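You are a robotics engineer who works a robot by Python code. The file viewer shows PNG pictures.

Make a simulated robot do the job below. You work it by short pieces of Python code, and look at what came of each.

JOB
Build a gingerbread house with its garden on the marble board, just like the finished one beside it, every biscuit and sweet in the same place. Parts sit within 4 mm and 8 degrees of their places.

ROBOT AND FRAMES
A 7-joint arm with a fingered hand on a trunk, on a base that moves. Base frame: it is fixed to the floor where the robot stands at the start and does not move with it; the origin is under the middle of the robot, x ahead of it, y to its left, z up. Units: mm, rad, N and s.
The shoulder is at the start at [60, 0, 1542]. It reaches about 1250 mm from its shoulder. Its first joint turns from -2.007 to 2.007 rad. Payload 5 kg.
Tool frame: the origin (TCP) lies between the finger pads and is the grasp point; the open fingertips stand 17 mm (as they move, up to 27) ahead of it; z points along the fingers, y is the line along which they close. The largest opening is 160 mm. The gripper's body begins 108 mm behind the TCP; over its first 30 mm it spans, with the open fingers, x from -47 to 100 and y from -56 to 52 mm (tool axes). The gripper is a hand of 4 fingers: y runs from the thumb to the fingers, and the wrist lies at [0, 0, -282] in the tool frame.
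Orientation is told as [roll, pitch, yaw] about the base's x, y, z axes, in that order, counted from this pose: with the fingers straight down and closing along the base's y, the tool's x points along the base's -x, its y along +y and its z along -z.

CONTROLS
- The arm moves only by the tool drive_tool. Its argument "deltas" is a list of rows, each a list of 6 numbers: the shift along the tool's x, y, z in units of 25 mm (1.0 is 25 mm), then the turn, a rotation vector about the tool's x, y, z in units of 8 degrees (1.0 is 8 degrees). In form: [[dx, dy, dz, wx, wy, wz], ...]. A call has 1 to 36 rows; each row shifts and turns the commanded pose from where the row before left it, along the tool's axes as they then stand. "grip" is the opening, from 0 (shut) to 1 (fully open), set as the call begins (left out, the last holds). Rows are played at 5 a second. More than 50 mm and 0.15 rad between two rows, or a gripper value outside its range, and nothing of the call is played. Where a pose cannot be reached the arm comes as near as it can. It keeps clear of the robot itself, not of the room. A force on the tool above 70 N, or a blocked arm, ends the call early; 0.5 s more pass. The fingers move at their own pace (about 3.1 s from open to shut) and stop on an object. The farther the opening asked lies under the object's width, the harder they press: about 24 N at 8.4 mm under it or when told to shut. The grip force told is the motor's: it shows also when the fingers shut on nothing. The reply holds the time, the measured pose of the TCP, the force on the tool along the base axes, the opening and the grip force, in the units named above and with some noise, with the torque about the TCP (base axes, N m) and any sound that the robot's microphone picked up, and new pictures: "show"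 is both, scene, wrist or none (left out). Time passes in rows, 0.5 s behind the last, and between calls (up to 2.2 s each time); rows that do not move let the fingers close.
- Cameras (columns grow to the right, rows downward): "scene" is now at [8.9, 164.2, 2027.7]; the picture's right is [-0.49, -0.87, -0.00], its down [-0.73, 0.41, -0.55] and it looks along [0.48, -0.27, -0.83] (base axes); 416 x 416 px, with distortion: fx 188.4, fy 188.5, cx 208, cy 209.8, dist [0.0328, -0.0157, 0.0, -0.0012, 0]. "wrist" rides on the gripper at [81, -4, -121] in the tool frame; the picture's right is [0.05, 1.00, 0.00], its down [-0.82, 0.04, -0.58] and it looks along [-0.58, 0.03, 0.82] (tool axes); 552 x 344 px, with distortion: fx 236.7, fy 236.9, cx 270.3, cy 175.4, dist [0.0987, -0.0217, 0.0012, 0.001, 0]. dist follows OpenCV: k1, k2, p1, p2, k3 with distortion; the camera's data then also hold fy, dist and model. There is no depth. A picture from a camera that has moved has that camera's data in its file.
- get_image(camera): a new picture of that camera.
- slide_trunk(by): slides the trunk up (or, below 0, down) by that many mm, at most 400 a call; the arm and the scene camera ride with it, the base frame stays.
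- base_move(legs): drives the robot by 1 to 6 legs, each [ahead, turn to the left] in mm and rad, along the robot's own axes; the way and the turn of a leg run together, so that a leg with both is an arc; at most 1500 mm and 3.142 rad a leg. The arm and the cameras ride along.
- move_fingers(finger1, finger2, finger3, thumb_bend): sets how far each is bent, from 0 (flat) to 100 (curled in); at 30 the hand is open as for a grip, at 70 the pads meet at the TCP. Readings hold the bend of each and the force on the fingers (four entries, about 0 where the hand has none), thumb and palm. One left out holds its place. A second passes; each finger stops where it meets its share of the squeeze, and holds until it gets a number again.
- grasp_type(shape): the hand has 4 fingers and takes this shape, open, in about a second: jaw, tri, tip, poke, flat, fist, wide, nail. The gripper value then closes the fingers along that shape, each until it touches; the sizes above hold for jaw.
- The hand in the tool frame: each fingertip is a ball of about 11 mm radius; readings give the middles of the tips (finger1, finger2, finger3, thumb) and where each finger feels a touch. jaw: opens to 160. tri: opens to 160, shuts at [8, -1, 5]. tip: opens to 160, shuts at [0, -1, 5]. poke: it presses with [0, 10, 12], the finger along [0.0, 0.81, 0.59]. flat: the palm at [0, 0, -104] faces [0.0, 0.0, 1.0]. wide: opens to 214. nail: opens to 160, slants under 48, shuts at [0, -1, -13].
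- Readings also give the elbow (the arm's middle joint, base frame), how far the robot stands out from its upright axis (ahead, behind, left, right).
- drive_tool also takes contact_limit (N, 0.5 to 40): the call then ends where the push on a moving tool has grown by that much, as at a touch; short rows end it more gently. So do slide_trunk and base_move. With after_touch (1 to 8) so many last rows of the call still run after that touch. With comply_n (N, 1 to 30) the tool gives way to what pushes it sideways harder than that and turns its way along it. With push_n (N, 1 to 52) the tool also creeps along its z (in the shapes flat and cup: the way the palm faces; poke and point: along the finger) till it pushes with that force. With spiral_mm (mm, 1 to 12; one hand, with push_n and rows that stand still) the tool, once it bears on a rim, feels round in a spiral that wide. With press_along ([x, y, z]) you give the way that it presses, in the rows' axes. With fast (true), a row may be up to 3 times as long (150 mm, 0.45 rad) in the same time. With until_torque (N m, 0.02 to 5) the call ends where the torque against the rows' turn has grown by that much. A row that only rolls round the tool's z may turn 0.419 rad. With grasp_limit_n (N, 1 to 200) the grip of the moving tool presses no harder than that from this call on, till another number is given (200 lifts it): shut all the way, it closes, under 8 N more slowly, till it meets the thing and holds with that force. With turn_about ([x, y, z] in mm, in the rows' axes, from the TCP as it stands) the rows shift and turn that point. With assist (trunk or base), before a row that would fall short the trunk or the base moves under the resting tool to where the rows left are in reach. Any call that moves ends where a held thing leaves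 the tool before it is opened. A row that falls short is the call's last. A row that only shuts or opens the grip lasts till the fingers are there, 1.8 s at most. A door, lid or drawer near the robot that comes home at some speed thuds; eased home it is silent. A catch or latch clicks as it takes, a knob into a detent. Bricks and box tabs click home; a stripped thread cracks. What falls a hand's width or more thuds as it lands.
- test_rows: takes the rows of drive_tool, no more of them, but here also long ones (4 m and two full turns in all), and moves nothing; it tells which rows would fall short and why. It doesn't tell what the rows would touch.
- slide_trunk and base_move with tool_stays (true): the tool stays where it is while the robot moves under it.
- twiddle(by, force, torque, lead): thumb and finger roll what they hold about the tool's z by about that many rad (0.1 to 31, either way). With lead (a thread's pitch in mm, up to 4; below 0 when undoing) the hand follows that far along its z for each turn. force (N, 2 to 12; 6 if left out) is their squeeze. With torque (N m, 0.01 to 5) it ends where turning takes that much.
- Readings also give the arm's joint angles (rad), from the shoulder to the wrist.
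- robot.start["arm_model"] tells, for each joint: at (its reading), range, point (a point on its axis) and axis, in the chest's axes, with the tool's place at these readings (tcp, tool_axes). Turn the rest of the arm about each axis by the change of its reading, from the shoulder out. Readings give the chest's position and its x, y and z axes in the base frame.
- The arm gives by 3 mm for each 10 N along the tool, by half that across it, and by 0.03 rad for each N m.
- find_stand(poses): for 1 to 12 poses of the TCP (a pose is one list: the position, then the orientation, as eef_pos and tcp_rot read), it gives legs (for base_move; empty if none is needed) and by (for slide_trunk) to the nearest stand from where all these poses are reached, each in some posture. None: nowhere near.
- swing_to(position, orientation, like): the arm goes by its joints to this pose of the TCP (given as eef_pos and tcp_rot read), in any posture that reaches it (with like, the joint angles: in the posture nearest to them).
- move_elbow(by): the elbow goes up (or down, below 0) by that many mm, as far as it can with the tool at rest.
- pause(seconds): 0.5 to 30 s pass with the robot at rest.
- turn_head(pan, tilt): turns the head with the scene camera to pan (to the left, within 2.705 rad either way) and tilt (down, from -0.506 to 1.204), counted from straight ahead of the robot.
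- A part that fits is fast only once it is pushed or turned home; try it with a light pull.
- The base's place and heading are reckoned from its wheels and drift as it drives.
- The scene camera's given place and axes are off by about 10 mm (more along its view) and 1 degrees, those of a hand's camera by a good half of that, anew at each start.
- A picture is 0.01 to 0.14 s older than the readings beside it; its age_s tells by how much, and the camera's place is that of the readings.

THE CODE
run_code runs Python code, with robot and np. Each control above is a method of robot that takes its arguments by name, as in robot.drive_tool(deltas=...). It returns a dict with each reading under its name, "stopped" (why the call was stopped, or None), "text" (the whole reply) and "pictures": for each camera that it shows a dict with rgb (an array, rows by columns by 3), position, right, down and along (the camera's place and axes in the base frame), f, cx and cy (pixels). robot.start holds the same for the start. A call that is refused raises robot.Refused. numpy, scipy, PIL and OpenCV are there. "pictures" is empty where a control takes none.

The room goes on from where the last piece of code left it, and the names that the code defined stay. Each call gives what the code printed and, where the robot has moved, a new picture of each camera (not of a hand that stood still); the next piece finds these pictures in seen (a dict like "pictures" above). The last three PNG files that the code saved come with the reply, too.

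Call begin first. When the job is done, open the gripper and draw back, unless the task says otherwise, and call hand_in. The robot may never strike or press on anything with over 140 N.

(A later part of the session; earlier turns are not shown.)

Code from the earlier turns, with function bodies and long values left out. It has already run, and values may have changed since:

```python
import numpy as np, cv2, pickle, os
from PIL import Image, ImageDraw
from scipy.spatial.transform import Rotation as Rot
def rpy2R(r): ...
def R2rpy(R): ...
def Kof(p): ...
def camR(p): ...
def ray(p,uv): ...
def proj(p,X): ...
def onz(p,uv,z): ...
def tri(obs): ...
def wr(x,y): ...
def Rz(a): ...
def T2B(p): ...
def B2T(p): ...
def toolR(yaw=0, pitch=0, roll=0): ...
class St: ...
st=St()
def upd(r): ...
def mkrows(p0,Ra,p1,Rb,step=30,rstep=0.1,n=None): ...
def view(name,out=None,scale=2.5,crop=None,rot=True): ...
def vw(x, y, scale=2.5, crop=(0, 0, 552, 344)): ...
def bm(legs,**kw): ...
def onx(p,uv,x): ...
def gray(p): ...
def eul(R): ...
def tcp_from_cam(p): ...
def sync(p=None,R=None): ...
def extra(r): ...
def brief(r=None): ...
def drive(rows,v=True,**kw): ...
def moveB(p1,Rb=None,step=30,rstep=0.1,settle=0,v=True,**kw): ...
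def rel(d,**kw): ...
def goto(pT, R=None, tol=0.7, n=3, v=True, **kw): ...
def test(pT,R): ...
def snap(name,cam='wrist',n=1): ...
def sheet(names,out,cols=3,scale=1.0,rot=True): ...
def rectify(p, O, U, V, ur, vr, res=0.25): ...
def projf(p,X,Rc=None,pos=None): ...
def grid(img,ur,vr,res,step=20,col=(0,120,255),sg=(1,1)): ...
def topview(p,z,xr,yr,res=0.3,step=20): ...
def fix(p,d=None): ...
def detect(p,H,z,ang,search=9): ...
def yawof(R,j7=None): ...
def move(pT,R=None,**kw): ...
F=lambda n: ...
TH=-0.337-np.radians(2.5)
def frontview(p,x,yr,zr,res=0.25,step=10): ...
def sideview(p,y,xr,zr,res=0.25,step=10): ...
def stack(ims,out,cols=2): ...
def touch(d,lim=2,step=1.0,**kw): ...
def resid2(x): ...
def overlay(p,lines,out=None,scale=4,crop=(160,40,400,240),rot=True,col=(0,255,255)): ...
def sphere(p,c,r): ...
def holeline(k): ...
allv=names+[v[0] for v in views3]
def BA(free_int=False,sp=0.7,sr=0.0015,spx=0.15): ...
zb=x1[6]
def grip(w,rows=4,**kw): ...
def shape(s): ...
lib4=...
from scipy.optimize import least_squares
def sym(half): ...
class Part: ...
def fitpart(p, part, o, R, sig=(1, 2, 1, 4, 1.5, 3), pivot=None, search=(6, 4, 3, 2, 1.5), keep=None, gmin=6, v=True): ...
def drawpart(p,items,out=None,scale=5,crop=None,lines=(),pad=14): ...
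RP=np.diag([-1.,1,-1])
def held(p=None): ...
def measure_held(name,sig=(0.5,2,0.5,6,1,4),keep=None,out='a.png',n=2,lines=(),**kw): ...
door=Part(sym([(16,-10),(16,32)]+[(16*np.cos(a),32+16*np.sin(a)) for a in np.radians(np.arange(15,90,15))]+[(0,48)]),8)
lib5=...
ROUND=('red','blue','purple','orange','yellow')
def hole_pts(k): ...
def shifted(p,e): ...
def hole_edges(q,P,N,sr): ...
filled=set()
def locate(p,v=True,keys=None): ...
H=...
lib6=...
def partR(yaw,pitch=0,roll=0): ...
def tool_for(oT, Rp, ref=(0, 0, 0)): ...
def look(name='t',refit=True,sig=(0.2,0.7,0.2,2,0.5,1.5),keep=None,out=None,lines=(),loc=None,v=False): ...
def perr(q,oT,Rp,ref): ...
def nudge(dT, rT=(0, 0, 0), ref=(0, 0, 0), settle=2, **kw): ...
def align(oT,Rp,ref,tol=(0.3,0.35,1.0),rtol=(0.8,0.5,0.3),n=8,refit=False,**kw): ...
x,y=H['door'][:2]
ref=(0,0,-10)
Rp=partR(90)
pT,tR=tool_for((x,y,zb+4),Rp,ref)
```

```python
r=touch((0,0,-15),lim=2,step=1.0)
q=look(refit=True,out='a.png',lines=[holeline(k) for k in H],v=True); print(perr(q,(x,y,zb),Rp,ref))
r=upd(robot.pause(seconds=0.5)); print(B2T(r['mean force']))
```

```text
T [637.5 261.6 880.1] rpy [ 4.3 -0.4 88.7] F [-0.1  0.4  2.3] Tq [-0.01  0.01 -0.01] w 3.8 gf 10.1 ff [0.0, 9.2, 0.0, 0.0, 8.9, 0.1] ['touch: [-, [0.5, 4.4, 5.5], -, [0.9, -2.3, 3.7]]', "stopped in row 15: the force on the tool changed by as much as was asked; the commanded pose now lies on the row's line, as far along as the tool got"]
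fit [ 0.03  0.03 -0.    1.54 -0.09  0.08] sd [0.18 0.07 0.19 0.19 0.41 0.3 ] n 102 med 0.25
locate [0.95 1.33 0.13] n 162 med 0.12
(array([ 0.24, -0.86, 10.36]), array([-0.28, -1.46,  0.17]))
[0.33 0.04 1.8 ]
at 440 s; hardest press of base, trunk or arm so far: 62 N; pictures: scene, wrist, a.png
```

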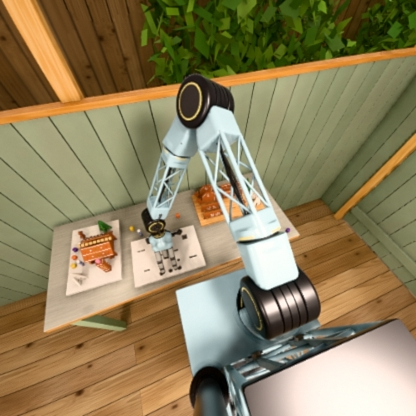

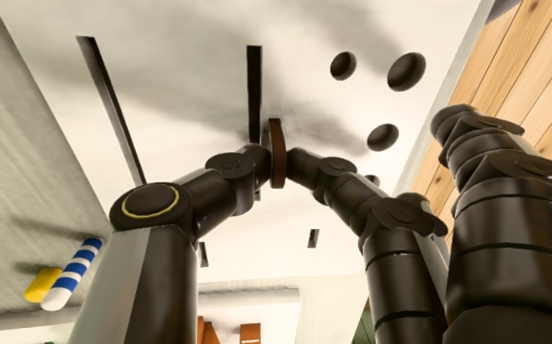

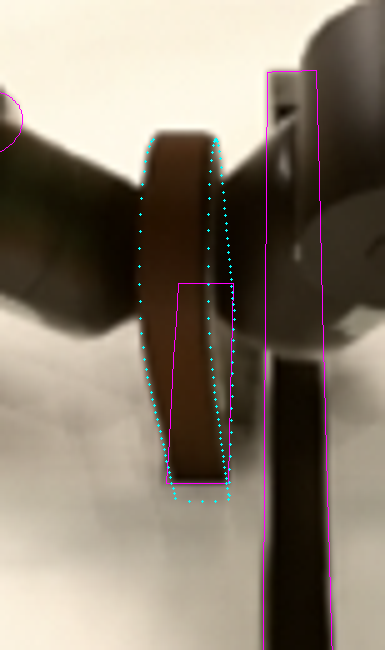

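```python
grip(30); rel((0,0,60),step=10,v=False); filled.add('door'); snap('door4')
move((720,150,1040),toolR(90),v=False); shape('wide')
goto((800,-60,1040),toolR(90),v=False)
views5=[('g0',(800,-60,1000),(5,-15)),('g1',(880,-60,1020),(5,0)),('g2',(935,-130,1020),(90,0)),('g3',(935,-40,1020),(90,10)),('g4',(935,-60,1040),(180,15)),('g5',(935,0,1020),(270,0))]
for n,pT,(yw,pt) in views5:
    goto(pT,toolR(yw,pt),v=False); snap(n,n=3); print(n,st.r['joint angles'])
stack([frontview(F('g0'),906,(-150,30),(830,960),res=0.25),frontview(F('g1'),906,(-150,30),(830,960),res=0.25),frontview(F('g0'),963,(-150,30),(830,960),res=0.25),frontview(F('g1'),963,(-150,30),(830,960),res=0.25)],'a.png')
sheet(['door4']+[v[0] for v in views5[1:]],'b.png')
```

```text
T [637.7 261.5 879.7] rpy [ 4.3 -0.3 88.7] F [ 0.  -0.1  0.6] Tq [ 0.01  0.01 -0.04] w 30.0 gf 0.2 ff [0.0, 0.1, 0.1, 0.1, 0.0, 0.0] 
g0 [0.211, 0.628, 0.11, 2.25, 2.292, -0.014, 2.197]
g1 [0.476, 0.798, 0.524, 1.866, 2.506, -0.648, 1.913]
g2 [0.735, 1.014, 0.841, 1.676, 2.206, -0.908, 0.489]
g3 [0.494, 0.956, 0.75, 1.717, 2.11, -0.941, 0.768]
g4 [0.787, 0.97, 0.967, 1.913, 1.803, -0.712, -0.635]
g5 [0.716, 1.204, 1.15, 1.717, 1.904, -1.121, -2.302]
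at 483 s; hardest press of base, trunk or arm so far: 62 N; pictures: scene, wrist, a.png, b.png
```

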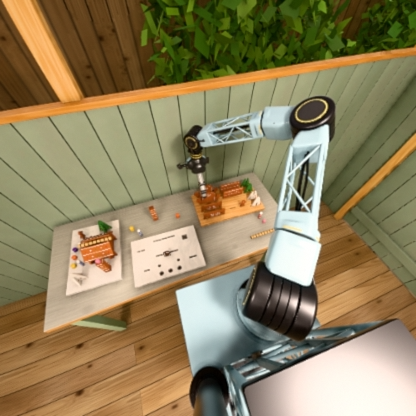

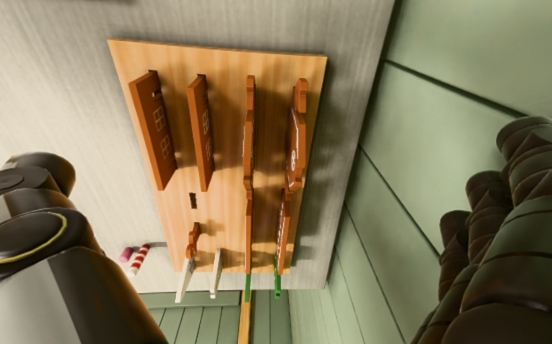

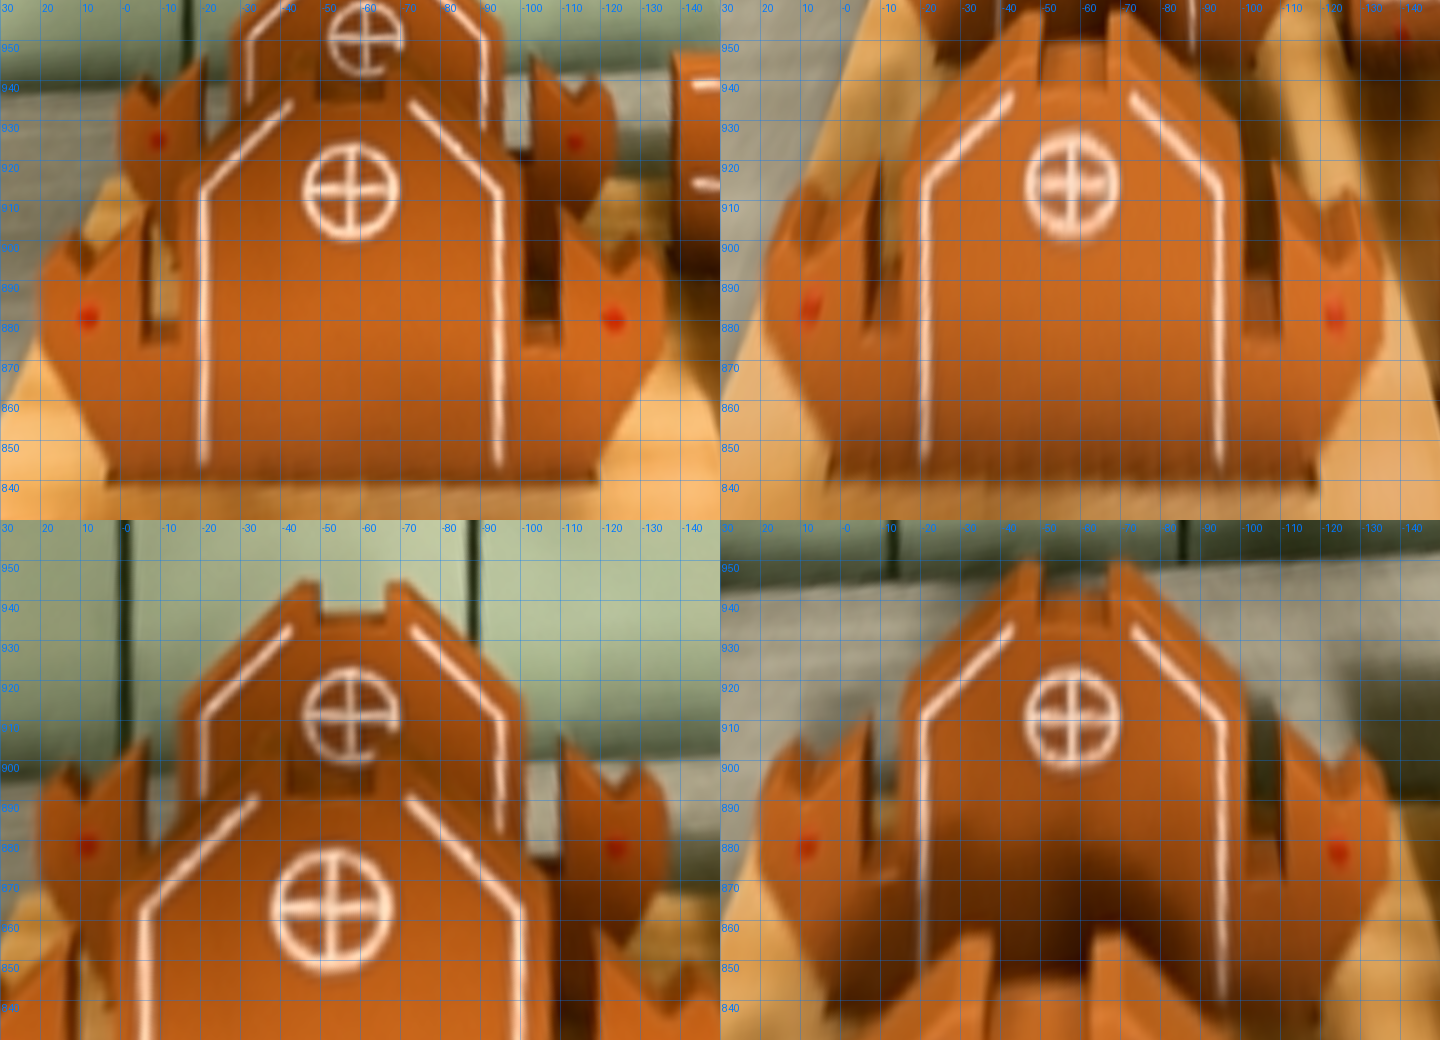

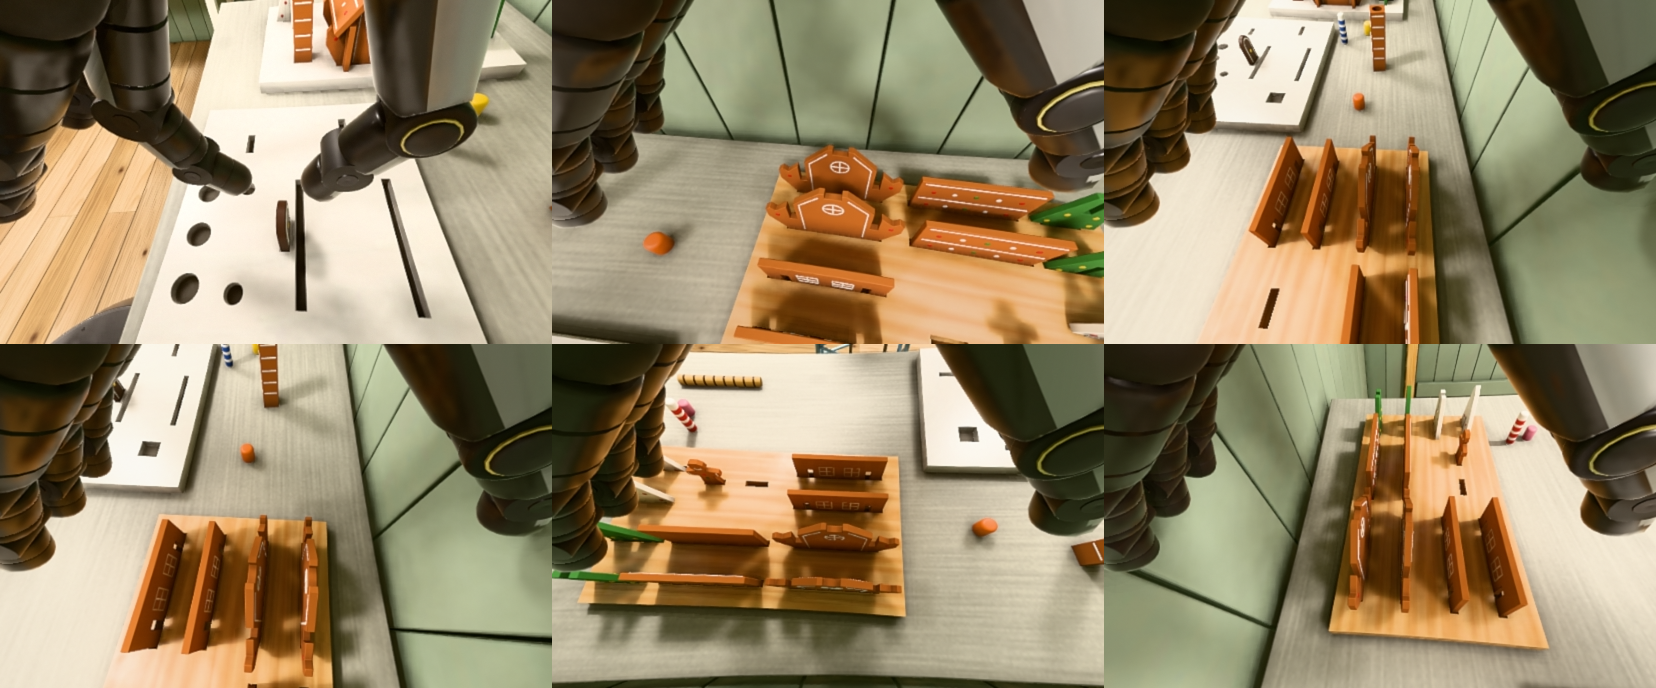

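```python
def toolview(p,x,yr=(-90,90),zr=(-60,30),res=0.2):
    O=B2T(p['tcp']+p['tR']@[x,0,0]); U=B2T(p['tR'][:,1]); V=B2T(-p['tR'][:,2])
    return grid(rectify(p,O,U,V,yr,(-zr[1],-zr[0]),res),yr,(-zr[1],-zr[0]),res,10,sg=(1,-1))
stack([toolview(F('door3'),14),toolview(F('door0'),14)],'a.png',cols=1)
gable=Part(sym([(60,-10),(60,0),(78,33),(78,52.5),(72.5,58),(67,52.5),(52.5,66),(52.5,33),(43,33),(43,74),(13,102),(8.5,102),(8.5,94),(0,94)]),8)
def multifit(part,oT,Rp,views,sig=(2,2,1,2,0.3,0.7),keep=None,search=(4,3,2,1.5),v=True):
    res=[]
    for n in views:
        o,R=fitpart(F(n),part,T2B(oT),Rp,sig=sig,keep=keep,search=search,v=False)
        res.append(np.r_[B2T(o),B2T(Rot.from_matrix(R@Rp.T).as_rotvec(degrees=True))])
        if v: print(n,res[-1])
    return np.array(res)
above=lambda P:P[:,2]>1
for X in (910.5,966.5):
    multifit(gable,(X,-57.8,840.3),partR(90),['g0','g1','g2','g3','g4','g5','k10'],keep=above); print()
stack([drawpart(F(n),[(gable,T2B((X,-57.8,840.3)),partR(90)) for X in(910.5,966.5)],scale=4) for n in['g0','g3','g4','g5']],'b.png')
```

```text
g0 [913.09 -57.9  838.31  -0.18  -4.16  -0.09]
g1 [910.96 -57.79 840.09  -0.02  -0.3   -0.44]
g2 [911.02 -57.27 840.24  -0.2    0.25  -0.5 ]
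g3 [910.98 -58.23 839.18  -0.04  -0.18  -0.36]
g4 [911.32 -58.49 839.97  -0.05  -0.23  -0.28]
g5 [911.59 -56.73 840.2    0.1   -0.11  -0.26]
k10 [911.92 -57.95 840.91   0.11  -0.73  -0.34]

g0 [965.01 -58.12 839.09  -0.13   0.58   0.26]
g1 [966.63 -58.3  839.69   0.    -2.14  -0.26]
g2 [966.11 -58.53 840.98  -0.3   -0.5   -0.77]
g3 [966.31 -58.89 840.01  -0.21  -0.59  -0.38]
g4 [966.57 -59.06 840.93   0.07  -0.2   -0.24]
g5 [966.13 -56.94 840.37   0.07  -0.15  -0.14]
k10 [966.55 -58.41 841.51   0.08  -0.67  -0.38]
at 483 s; hardest press of base, trunk or arm so far: 62 N; pictures: a.png, b.png
```

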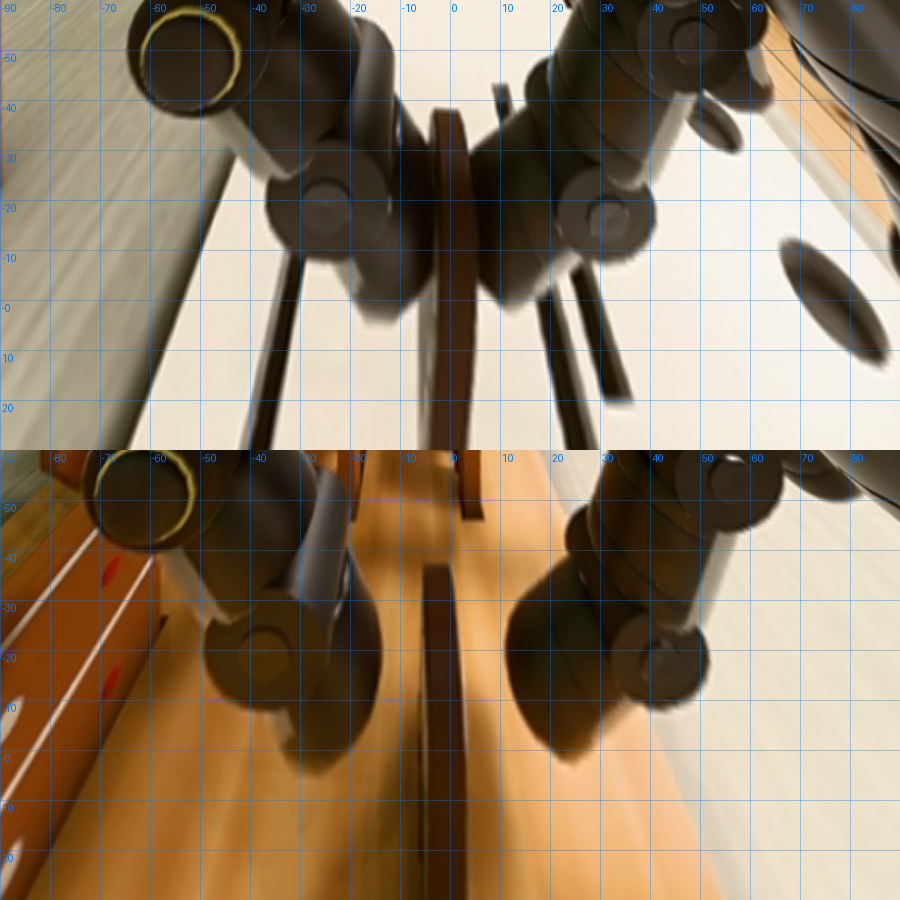

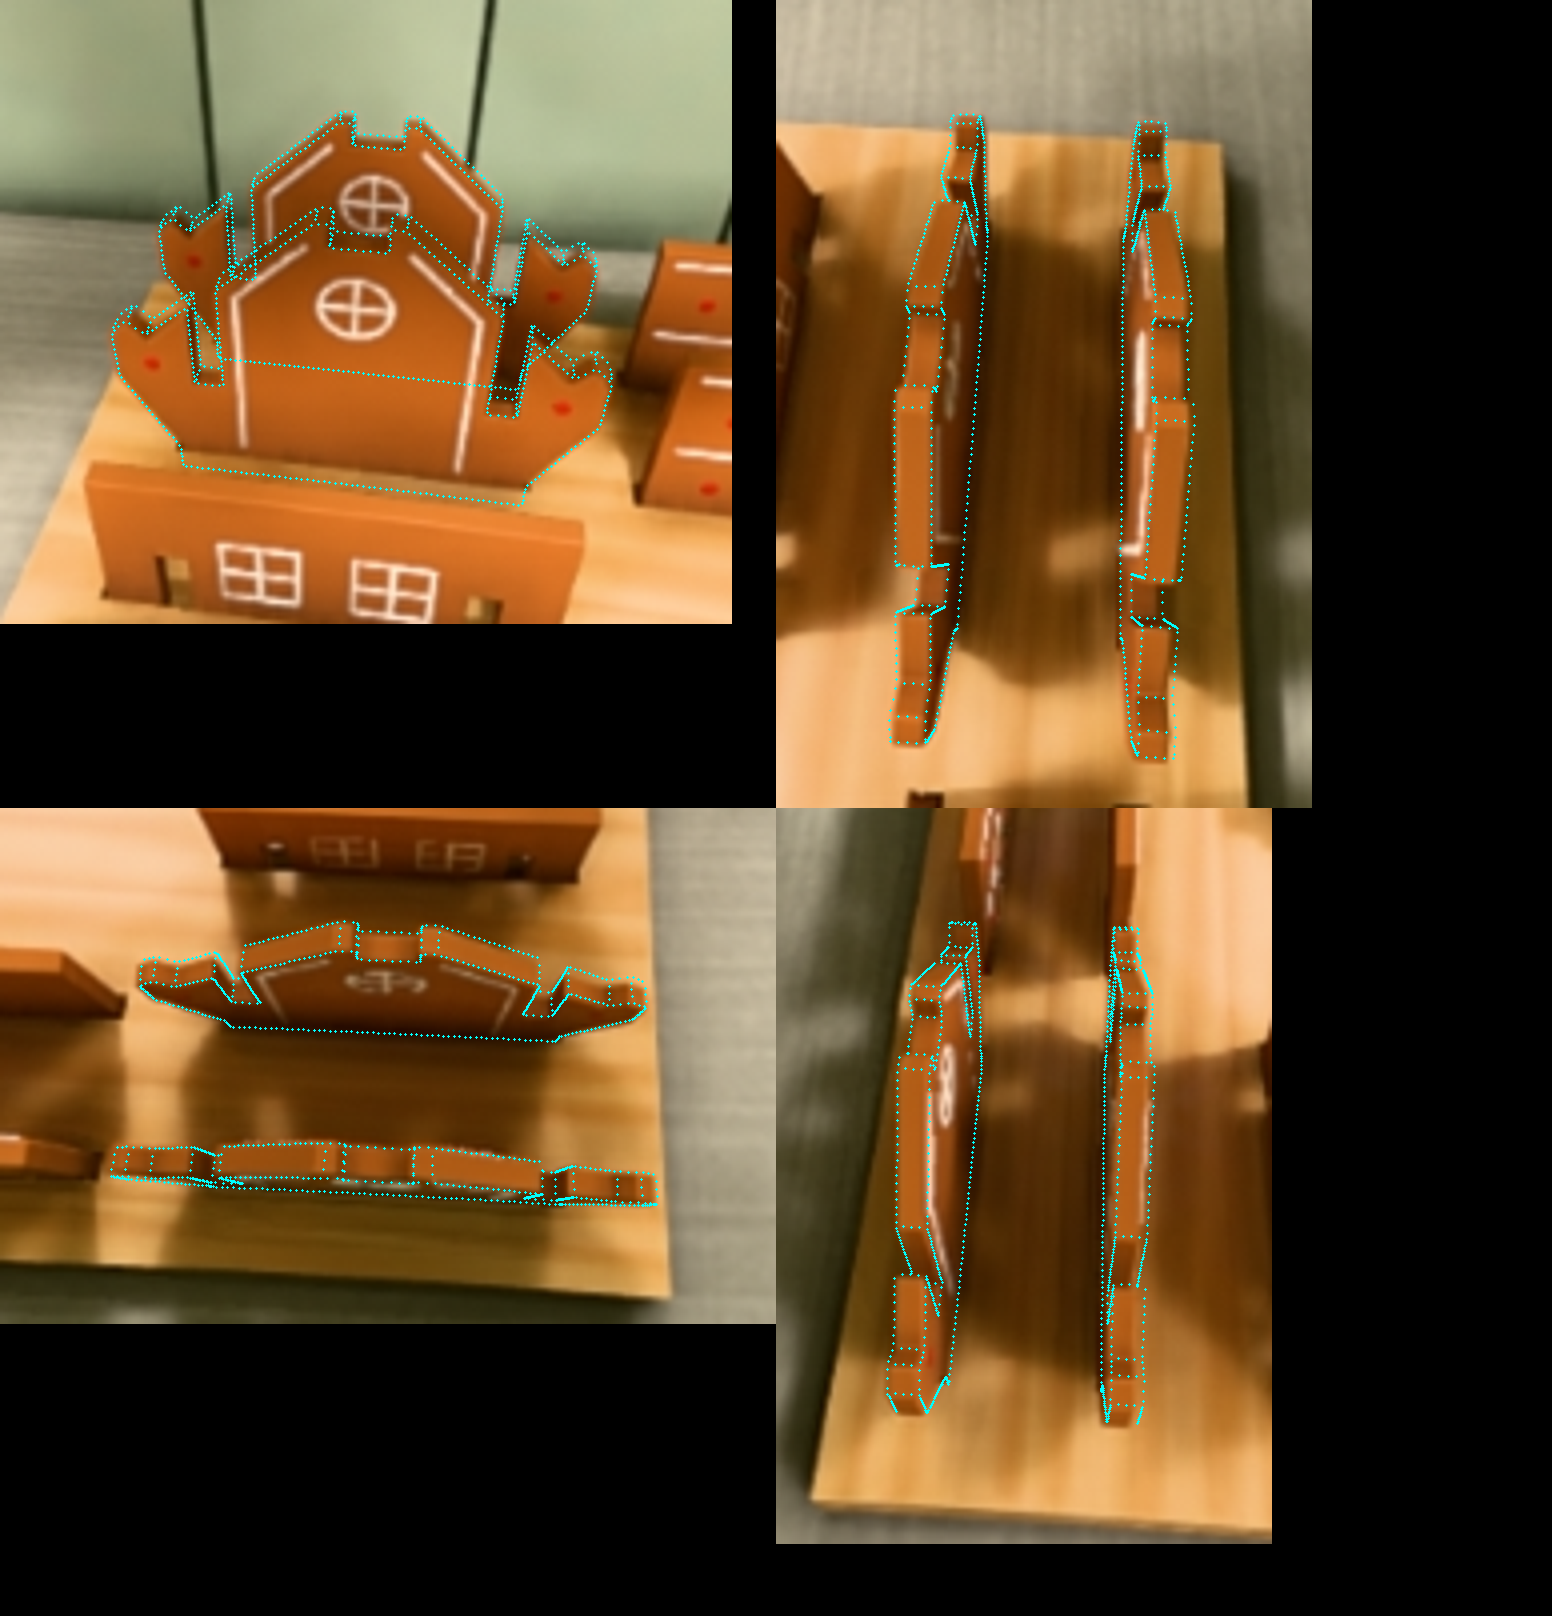

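```python
def plan_grip(part,oT,Rp,gw,gu=0,tilt=3.5,yoff=0.0):
    # ball centres at part point (gu,0,gw)
    st.part=part; st.hR=Rot.from_rotvec([tilt,0,0],degrees=True).as_matrix()@RP
    st.ho=np.array([0,yoff,5.])-st.hR@np.array([gu,0,gw],float)
    return tool_for(oT,Rp)
goto((900,-58,1030),toolR(180),v=False); goto((911,-58,1010),toolR(90),v=False)
shape('jaw'); grip(21)
oG=(911.2,-57.8,840.3); Rg=partR(89.7)
pT,tR=plan_grip(gable,oG,Rg,80,yoff=0.5); print(pT)
goto(pT+[0,0,45],tR); 
r=touch((0,0,-43),lim=2,step=4)
if not r['stopped']: goto(pT,tR)
p=fix(snap('ga0',n=2)); o,R=fitpart(p,gable,T2B(oG),Rg,sig=(1,1,1,1,0.2,0.5),keep=above,search=(3,2,1.5)); drawpart(p,[(gable,o,R)],'a.png')
print((o-p['tcp'])@p['tR'],st.ho)
```

```text
T [ 910.8  -58.4 1010.2] rpy [-0.  -0.1 90. ] F [-0.2  0.1 -0.1] Tq [ 0.    0.   -0.05] w 21.6 gf 0.1 ff [0.0, 0.0, 0.0, 0.0, 0.0, 0.0] 
[912.   -57.8  925.26]
T [913.9 -56.3 968.4] rpy [ 3.6 -0.4 89.8] F [-0.6  0.1  0. ] Tq [0.01 0.02 0.01] w 21.6 gf 0.1 ff [0.0, 0.1, 0.0, 0.0, 0.0, 0.0] 
T [912.2 -55.3 926.9] rpy [ 3.6 -0.3 89.8] F [0.8 0.5 0.1] Tq [-0.03  0.01  0.03] w 21.6 gf 0.1 ff [0.1, 0.0, 0.1, 0.0, 0.0, 0.0] 
T [911.3 -57.9 924.7] rpy [ 3.4  0.1 89.6] F [-0.1 -0.1  0.2] Tq [-0.01 -0.02 -0.01] w 21.6 gf 0.2 ff [0.1, 0.1, 0.1, 0.1, 0.0, 0.1] 
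fit [-1.29  0.26 -1.03  0.12  0.18 -0.2 ] sd [0.16 0.09 0.26 0.07 0.15 0.05] n 328 med 0.52
[ 1.09 -4.67 85.31] [ 0.   -4.38 84.85]
at 507 s; hardest press of base, trunk or arm so far: 62 N; pictures: scene, wrist, a.png
```

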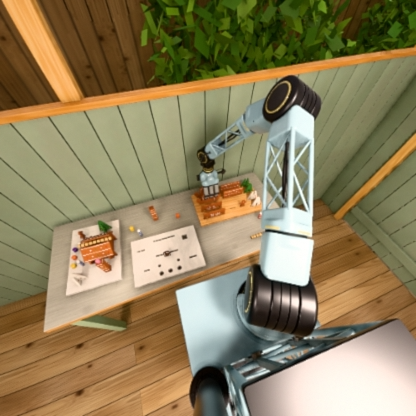

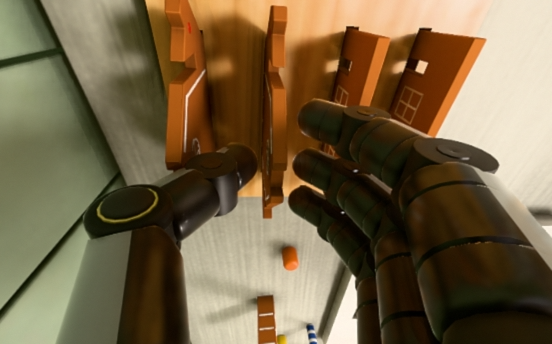

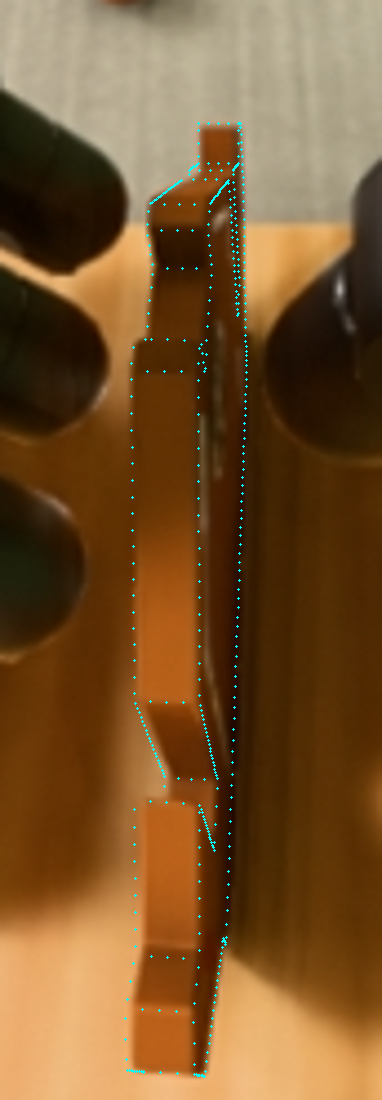

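```python
st.ho=st.ho+[0.5,0,0.3]
r=grip(0,grasp_limit_n=15); print(r['fingertips']); snap('ga1')
rel((0,0,6),step=2); rel((0,0,10),step=3); rel((0,0,120),step=15)
move((800,150,1060),None,v=False); move((720,240,1000),None,settle=2)
p=measure_held('ga2',sig=(0.7,2,0.7,4,0.7,2))
```

```text
T [911.2 -58.  924.7] rpy [ 3.4  0.  89.6] F [-0.4  0.3 -0.1] Tq [0.04 0.01 0.01] w 3.1 gf 15.0 ff [4.5, 3.9, 5.0, 0.1, 13.3, 0.1] ['touch: [[29.2, 1.6, 5.6], [0.0, 2.2, 5.9], [-29.8, 2.7, 5.9], [0.4, -5.7, 4.7]]']
[[30.3, 11.2, 5.8], [-0.2, 11.4, 6.5], [-30.3, 10.0, 5.2], [0.6, -14.7, 4.3]]
T [911.8 -58.  931.4] rpy [ 3.5  0.  89.5] F [ 0.4  0.1 -0.7] Tq [-0.01  0.01  0.01] w 3.1 gf 15.7 ff [4.5, 3.9, 4.9, 0.0, 13.2, 0.0] ['touch: [[30.6, 2.5, 6.6], [-0.2, 1.6, 6.2], [-30.2, 2.1, 6.3], [0.2, -6.4, 5.6]]']
T [911.3 -57.  941.3] rpy [ 3.4 -0.  89.5] F [-0.   0.9 -0.9] Tq [-0.01 -0.02 -0.01] w 3.1 gf 15.4 ff [4.8, 3.9, 5.2, 0.1, 14.1, 0.0] ['touch: [[28.9, 3.2, 6.0], [-0.2, 2.3, 5.7], [-29.7, 1.8, 5.6], [0.5, -6.2, 5.4]]']
T [ 911.2  -58.  1060.6] rpy [ 3.3 -0.  89.6] F [-1.3  0.8 -1.1] Tq [-0.04 -0.01  0.  ] w 3.1 gf 15.1 ff [4.9, 3.8, 5.2, 0.0, 13.8, 0.0] ['touch: [[29.8, 3.1, 6.2], [0.2, 1.9, 6.3], [-30.2, 2.0, 5.5], [-0.3, -5.4, 4.8]]']
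T [ 721.7  238.2 1000.2] rpy [ 3.5 -0.  89.6] F [ 0.   0.5 -0.9] Tq [ 0.01 -0.01  0.  ] w 3.7 gf 15.2 ff [4.7, 4.8, 5.1, 0.0, 14.5, 0.0] ['touch: [[30.4, 2.2, 6.4], [0.1, 3.2, 5.7], [-29.9, 1.8, 6.1], [-0.7, -6.7, 5.4]]']
fit [-0.11 -3.   -0.    0.51  0.66 -0.57] sd [0.13 0.06 0.22 0.06 0.18 0.05] n 334 med 0.56
in hand: origin [ 1.52 -6.66 85.  ] rot [2.99 0.64 0.59]
at 517 s; hardest press of base, trunk or arm so far: 62 N; pictures: scene, wrist, a.png
```

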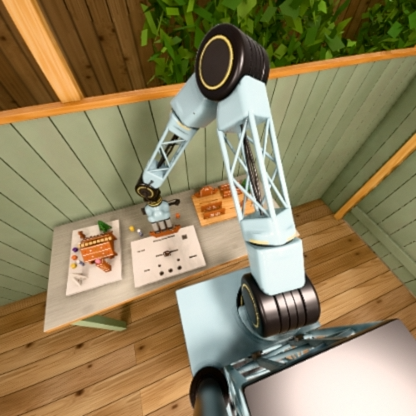

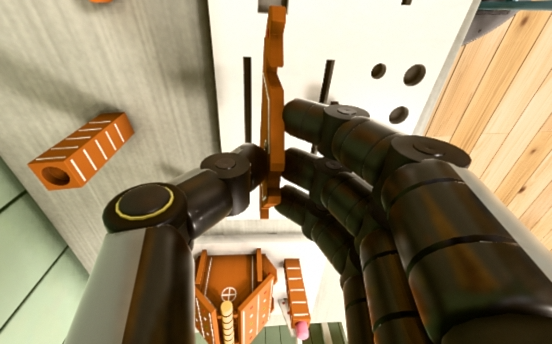

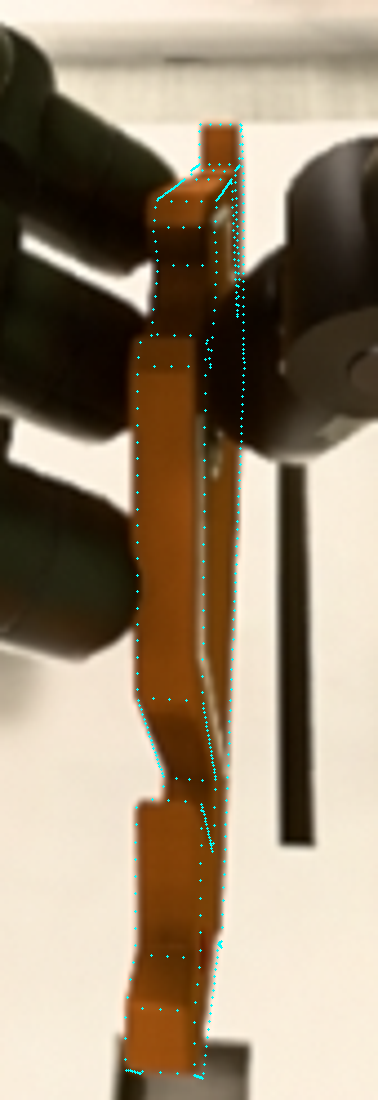

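```python
lib4b = r'''
def prep(s):
    # in-plane outward normals of the samples
    M=np.c_[s.D[:,2],np.zeros(len(s.D)),-s.D[:,0]]
    a=s.poly; area=np.sum(a[:,0]*np.roll(a[:,1],-1)-np.roll(a[:,0],-1)*a[:,1])
    s.M=M*np.sign(area)
def fitpart(p,part,o,R,sig=(1,2,1,4,1.5,3),pivot=None,search=(6,4,3,2,1.5),keep=None,gmin=9,v=True):
    if not hasattr(part,'M'): prep(part)
    pivot=np.zeros(3) if pivot is None else np.array(pivot,float); sig=np.array(sig,float)
    img=p['rgb'].astype(np.float32); x=np.zeros(6)
    def pose(x):
        R2=R@Rot.from_rotvec(x[3:],degrees=True).as_matrix(); return o+R@(pivot+x[:3])-R2@pivot,R2
    for sr in search:
        o2,R2=pose(x); c=(p['position']-o2)@R2; m=part.visible(c)
        if keep is not None: m&=keep(part.P)
        P=part.P[m];D=part.D[m]; K=part.K[m]; M=part.M[m]
        uv=projf(p,o2+P@R2.T); t=projf(p,o2+(P+D*.5)@R2.T)-uv; tl=np.linalg.norm(t,axis=1); t/=tl[:,None]+1e-9; nn=np.c_[-t[:,1],t[:,0]]
        vdir=c-P; vdir/=np.linalg.norm(vdir,axis=1,keepdims=True)
        strip=(K==0)&((M*vdir).sum(1)>0.05)
        inn=np.where(strip[:,None],P*[1,0,1],P-M*3); din=((projf(p,o2+inn@R2.T)-uv)*nn).sum(1)
        nn*=np.where((K==0)&(din>0),-1,1)[:,None]; strip&=np.abs(din)>2
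        ss=np.arange(-sr-.75,sr+.76,.25); G=uv[:,None]+nn[:,None]*ss[None,:,None]
        I=cv2.remap(img,G[...,0].astype(np.float32),G[...,1].astype(np.float32),cv2.INTER_CUBIC,borderMode=cv2.BORDER_REPLICATE)
        g=np.linalg.norm(I[:,4:]-I[:,:-4],axis=2); s2=ss[2:-2]
        off=np.zeros(len(P)); st_=np.zeros(len(P))
        for i in range(len(P)):
            if not(3<uv[i,0]<img.shape[1]-4 and 3<uv[i,1]<img.shape[0]-4): continue
            gi=g[i]; pk=np.nonzero((gi[1:-1]>=gi[:-2])&(gi[1:-1]>=gi[2:])&(gi[1:-1]>max(gmin,0.12*gi.max())))[0]+1
            if not len(pk): continue
            if strip[i]:
                pk=pk[s2[pk]>-abs(din[i])]
                if not len(pk): continue
                j=pk[0]
                if gi[j]<0.5*gi.max() and sr<=3: j=j if abs(s2[j]-s2[gi.argmax()])>1.2 else pk[gi[pk].argmax()]
            else: j=pk[(np.sqrt(gi[pk])*np.exp(-.5*(s2[pk]/sr)**2)).argmax()]
            a,b,c_=gi[j-1:j+2]; off[i]=s2[j]+.25*np.clip(.5*(a-c_)/(a-2*b+c_-1e-6),-1,1); st_[i]=b
            if strip[i]:
                # icing beside the edge: a bright unsaturated ridge that ends again
                Y=I[i].min(1); k=j+2
                if Y[k:].max()>Y[-1]+25 and Y[k:].max()>Y[:k].min()+25: st_[i]=0
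        ok=st_>0
        w=np.sqrt(np.minimum(st_,80)/80*np.minimum(tl/0.5,1))*ok
        tgt=uv+nn*off[:,None]; cs=max(sr/2.5,0.6)
        def rs(x):
            o2,R2=pose(x); e=((projf(p,o2+P@R2.T)-tgt)*nn).sum(1)/0.5
            return np.r_[0.6*w*np.sign(e)*np.sqrt(np.log1p(e*e/cs**2))*cs,x/sig]
        so=least_squares(rs,x); x=so.x
    o2,R2=pose(x); sd=np.sqrt(np.diag(np.linalg.inv(so.jac.T@so.jac)))
    st.dbg=(P,off,ok,strip,w)
    if v: print('fit',x,'sd',sd,'n',int(ok.sum()),'med',np.median(np.abs(off[ok])).round(2),'strip bias',np.median(off[ok&strip]).round(2) if (ok&strip).any() else None)
    return o2,R2
'''
open('lib4b.py','w').write(lib4b); exec(lib4b)
p=measure_held('ga2',sig=(0.5,2,0.5,4,0.4,2),search=(3,3,2,2,1.5))
p=measure_held('ga2',sig=(0.2,2,0.2,4,0.2,2),search=(3,3,2,2,1.5))
drawpart(p,[(gable,)+held(p)],'a.png',scale=7,crop=(240,0,310,120));drawpart(p,[(gable,)+held(p)],'b.png',scale=7,crop=(240,110,310,230))
stack([Image.open('b.png'),Image.open('a.png')],'a.png'); os.remove('b.png')
```

```text
fit [ 0.03  0.67 -0.07 -0.44  0.01 -0.05] sd [0.23 0.12 0.34 0.11 0.27 0.1 ] n 356 med 0.47 strip bias -0.67
in hand: origin [ 1.51 -6.6  85.04] rot [3.43 0.65 0.63]
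fit [ 0.   -0.   -0.01 -0.01 -0.   -0.02] sd [0.15 0.11 0.18 0.1  0.17 0.1 ] n 353 med 0.46 strip bias -0.63
in hand: origin [ 1.5  -6.62 85.06] rot [3.44 0.65 0.65]
at 517 s; hardest press of base, trunk or arm so far: 62 N; pictures: a.png
```

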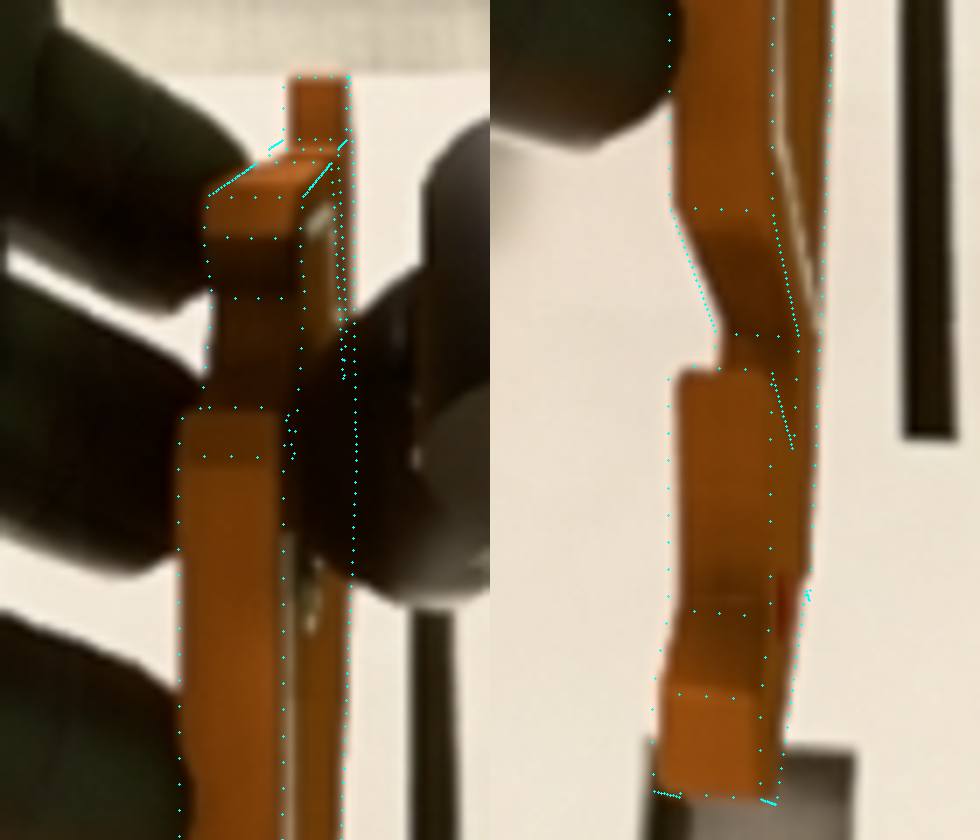

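```python
lib4c = r'''
def refine_shape(half,t,insts,its=3,prior=1.0,keep=None,fixed=(),sig=(1,1,0.6,1,0.2,0.5)):
    half=np.array(half,float); h0=half.copy(); insts=[list(i) for i in insts]
    for it in range(its):
        part=Part(sym([tuple(q) for q in half]),t); n=len(part.poly)
        # vertex -> half index
        idx=[(i,1) for i in range(len(half))]+[(i,-1) for i in range(len(half))[::-1] if half[i,0]!=0]
        A=[];b=[]
        for I_ in insts:
            p,o,R,kp=I_
            o2,R2=fitpart(p,part,o,R,sig=sig,keep=kp,search=(3,2,2),v=False)
            P,off,ok,strip,w=st.dbg; nn=st.dbg_nn
            uv=projf(p,o2+P@R2.T)
            J=[((projf(p,o2+(P+d)@R2.T)-uv)*nn).sum(1) for d in np.eye(3)]
            for i in np.nonzero(ok)[0]:
                q=P[i,[0,2]]; best=None
                for k in range(n):
                    a,c=part.poly[k],part.poly[(k+1)%n]; f=np.clip((q-a)@(c-a)/((c-a)@(c-a)),0,1); d=np.linalg.norm(a+f*(c-a)-q)
                    if best is None or d<best[0]: best=(d,k,f)
                    if d<1e-6: break
                _,k,f=best; row=np.zeros(2*len(half)+1)
                for kk,ww in((k,1-f),((k+1)%n,f)):
                    j,sg=idx[kk]
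                    if half[j,0]!=0: row[2*j]+=ww*sg*J[0][i]
                    row[2*j+1]+=ww*J[2][i]
                row[-1]=J[1][i]*P[i,1]/t
                A.append(row*w[i]); b.append(off[i]*w[i])
        A=np.array(A);b=np.array(b); pr=np.full(2*len(half),prior)
        for k in fixed: pr[k]=0.01
        d=least_squares(lambda x:np.r_[(A@x-b)/0.6*0.5,((half-h0).ravel()+x[:-1])/pr,x[-1]],np.zeros(A.shape[1]),loss='soft_l1',f_scale=0.5).x
        half=half+d[:-1].reshape(-1,2); t+=d[-1]
    print(half.round(1).tolist(),round(t,2))
    return Part(sym([tuple(q) for q in half]),t)
'''
lib4b=lib4b.replace("st.dbg=(P,off,ok,strip,w)","st.dbg=(P,off,ok,strip,w); st.dbg_nn=nn"); exec(lib4b); exec(lib4c)
gh=[(60,-10),(60,0),(78,33),(78,52.5),(72.5,58),(67,52.5),(52.5,66),(52.5,33),(43,33),(43,74),(13,102),(8.5,102),(8.5,94),(0,94)]
insts=[(F(n),T2B(oG),Rg,above) for n in['g1','g2','g3','g4','g5','k10','ga0','k6','k7']]+[(F(n),T2B((966.3,-58.3,840.3)),Rg,lambda P:P[:,2]>45) for n in['g0','g2','g3','g4','g5','k10']]
gable=refine_shape(gh,7.5,insts,fixed=(0,1,2,3))
st.part=gable; st.ho[0]=0.5; st.hR=Rot.from_rotvec([3.4,0.1,0.6],degrees=True).as_matrix()@RP
p=measure_held('ga2',sig=(0.7,2,0.7,4,0.4,2),search=(3,3,2,2,1.5))
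```

```text
[[60.0, -10.0], [60.0, 0.0], [78.4, 32.9], [78.5, 51.4], [72.3, 56.9], [66.2, 50.9], [52.3, 64.1], [52.7, 32.8], [43.1, 33.0], [43.3, 73.1], [13.9, 102.4], [8.7, 102.3], [8.7, 94.4], [-0.1, 94.6]] 6.94
fit [-0.14  0.26 -0.02 -0.57 -0.04 -0.15] sd [0.2  0.11 0.35 0.1  0.23 0.09] n 397 med 0.28 strip bias 0.08
in hand: origin [ 0.6  -7.15 85.03] rot [3.97 0.06 0.75]
at 517 s; hardest press of base, trunk or arm so far: 62 N; pictures: a.png
```

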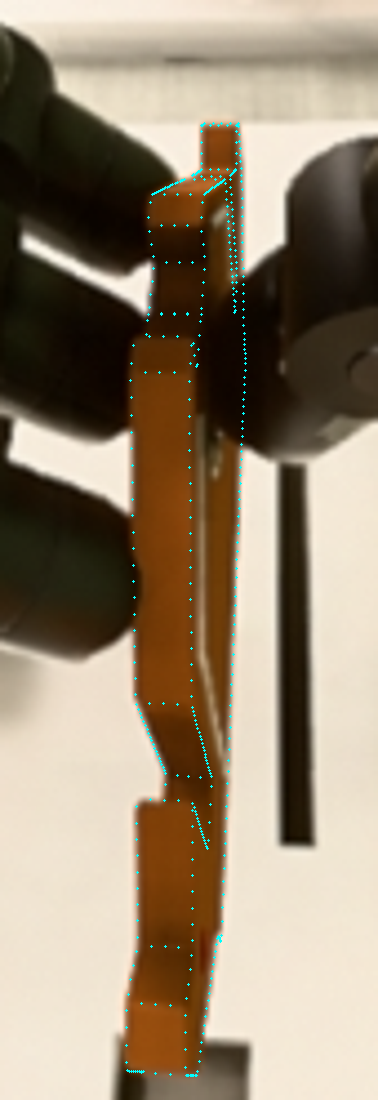

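```python
def approach(k,Rp,ref,h=3,**kw):
    x,y=H[k][:2] if isinstance(k,str) else k
    pT,tR=tool_for((x,y,zb+18),Rp,ref); move(pT,tR,settle=2,v=False)
    q=look(**kw); e,er=perr(q,(x,y,zb+18),Rp,ref); print('  err',e,er); nudge(e+[0,0,h+2-18],er,ref,step=5)
    return align((x,y,zb+h),Rp,ref,**kw)
def insert(k,Rp,ref,depth=13,lim=2.5,out='a.png',**kw):
    x,y=H[k][:2] if isinstance(k,str) else k
    r=touch((0,0,-depth-3),lim=lim,step=1.0)
    kw.setdefault('refit',False)
    q=look(out=out,lines=[holeline(k) for k in H],**kw); e=perr(q,(x,y,zb),Rp,ref); print('after',e); return e
ref=(0,0,-10); Rp=partR(90)
ok=approach('gB',Rp,ref,refit=False)
if ok: insert('gB',Rp,ref)
```

```text
err [-2.09  0.86  1.43] [ 0.03 -0.06  0.02]
  err [ 1.43 -0.22 -2.37] [0.05 0.03 0.03]
  err [ 0.94 -0.38 -0.33] [0.1  0.06 0.01]
  err [ 0.09  0.57 -0.53] [-0.01  0.09  0.03]
  err [-0.2   0.46  0.26] [0.03 0.06 0.04]
  err [ 0.32 -1.13 -0.69] [-0.03  0.12  0.01]
  err [ 0.41 -0.18 -0.37] [0.08 0.17 0.03]
  err [-0.53  0.01  0.12] [0.02 0.14 0.05]
  err [0.68 0.43 0.88] [-0.03  0.09  0.03]
at 524 s; hardest press of base, trunk or arm so far: 62 N; pictures: scene, wrist
```

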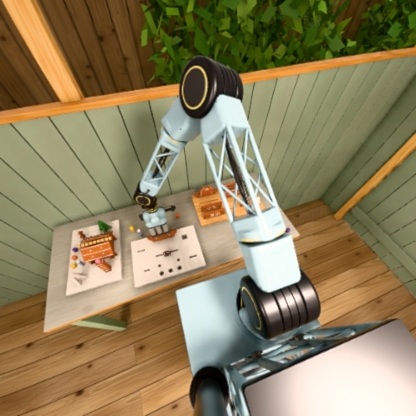

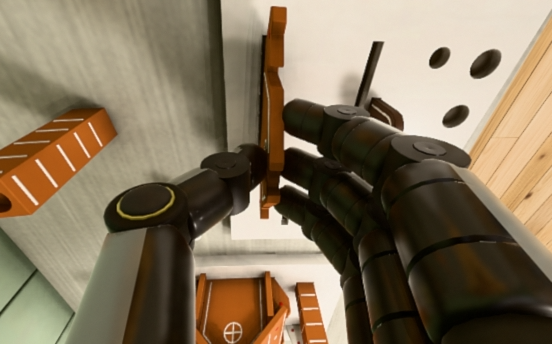

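```python
def align(oT,Rp,ref,tol=(0.45,0.4,1.2),rtol=(0.8,0.6,0.3),n=8,refit=False,**kw):
    for i in range(n):
        q=look(refit=refit,**kw); e,er=perr(q,oT,Rp,ref); print('  err',e,er)
        if (np.abs(e)<tol).all() and (np.abs(er)<rtol).all(): return True
        if i<n-1: nudge(e*np.where(np.abs(e)>1.5,0.85,0.55),er*(np.abs(er)>0.5*np.array(rtol))*0.9,ref)
    return False
x,y=H['gB'][:2]
ok=align((x,y,zb+3),Rp,ref,v=True)
if ok: insert('gB',Rp,ref)
```

```text
locate [ 0.13 -0.64  0.06] n 88 med 0.1
  err [0.68 0.43 0.88] [-0.03  0.09  0.03]
locate [-0.6   0.15 -0.12] n 87 med 0.1
  err [-0.39  0.68  0.19] [0.05 0.05 0.04]
locate [-0.58  0.19 -0.16] n 87 med 0.11
  err [-0.51  0.51  0.54] [0.05 0.06 0.03]
locate [-1.1  -0.21  0.82] n 89 med 0.13
  err [ 0.24  0.01 -0.28] [0.06 0.1  0.02]
T [739.2 263.6 926.8] rpy [ 4.   0.  90.7] F [ 0.7 -1.8  1.2] Tq [-0.06 -0.02 -0.04] w 2.6 gf 15.2 ff [4.5, 4.9, 4.5, 0.0, 13.9, 0.0] ['touch: [[30.0, 1.3, 6.6], [-0.3, 1.7, 5.0], [-30.3, 2.2, 6.3], [0.1, -6.0, 4.3]]', "stopped in row 14: the force on the tool changed by as much as was asked; the commanded pose now lies on the row's line, as far along as the tool got"]
after (array([-0.47, -0.75,  9.15]), array([ 0.08, -0.01,  0.03]))
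at 530 s; hardest press of base, trunk or arm so far: 62 N; pictures: scene, wrist, a.png
```

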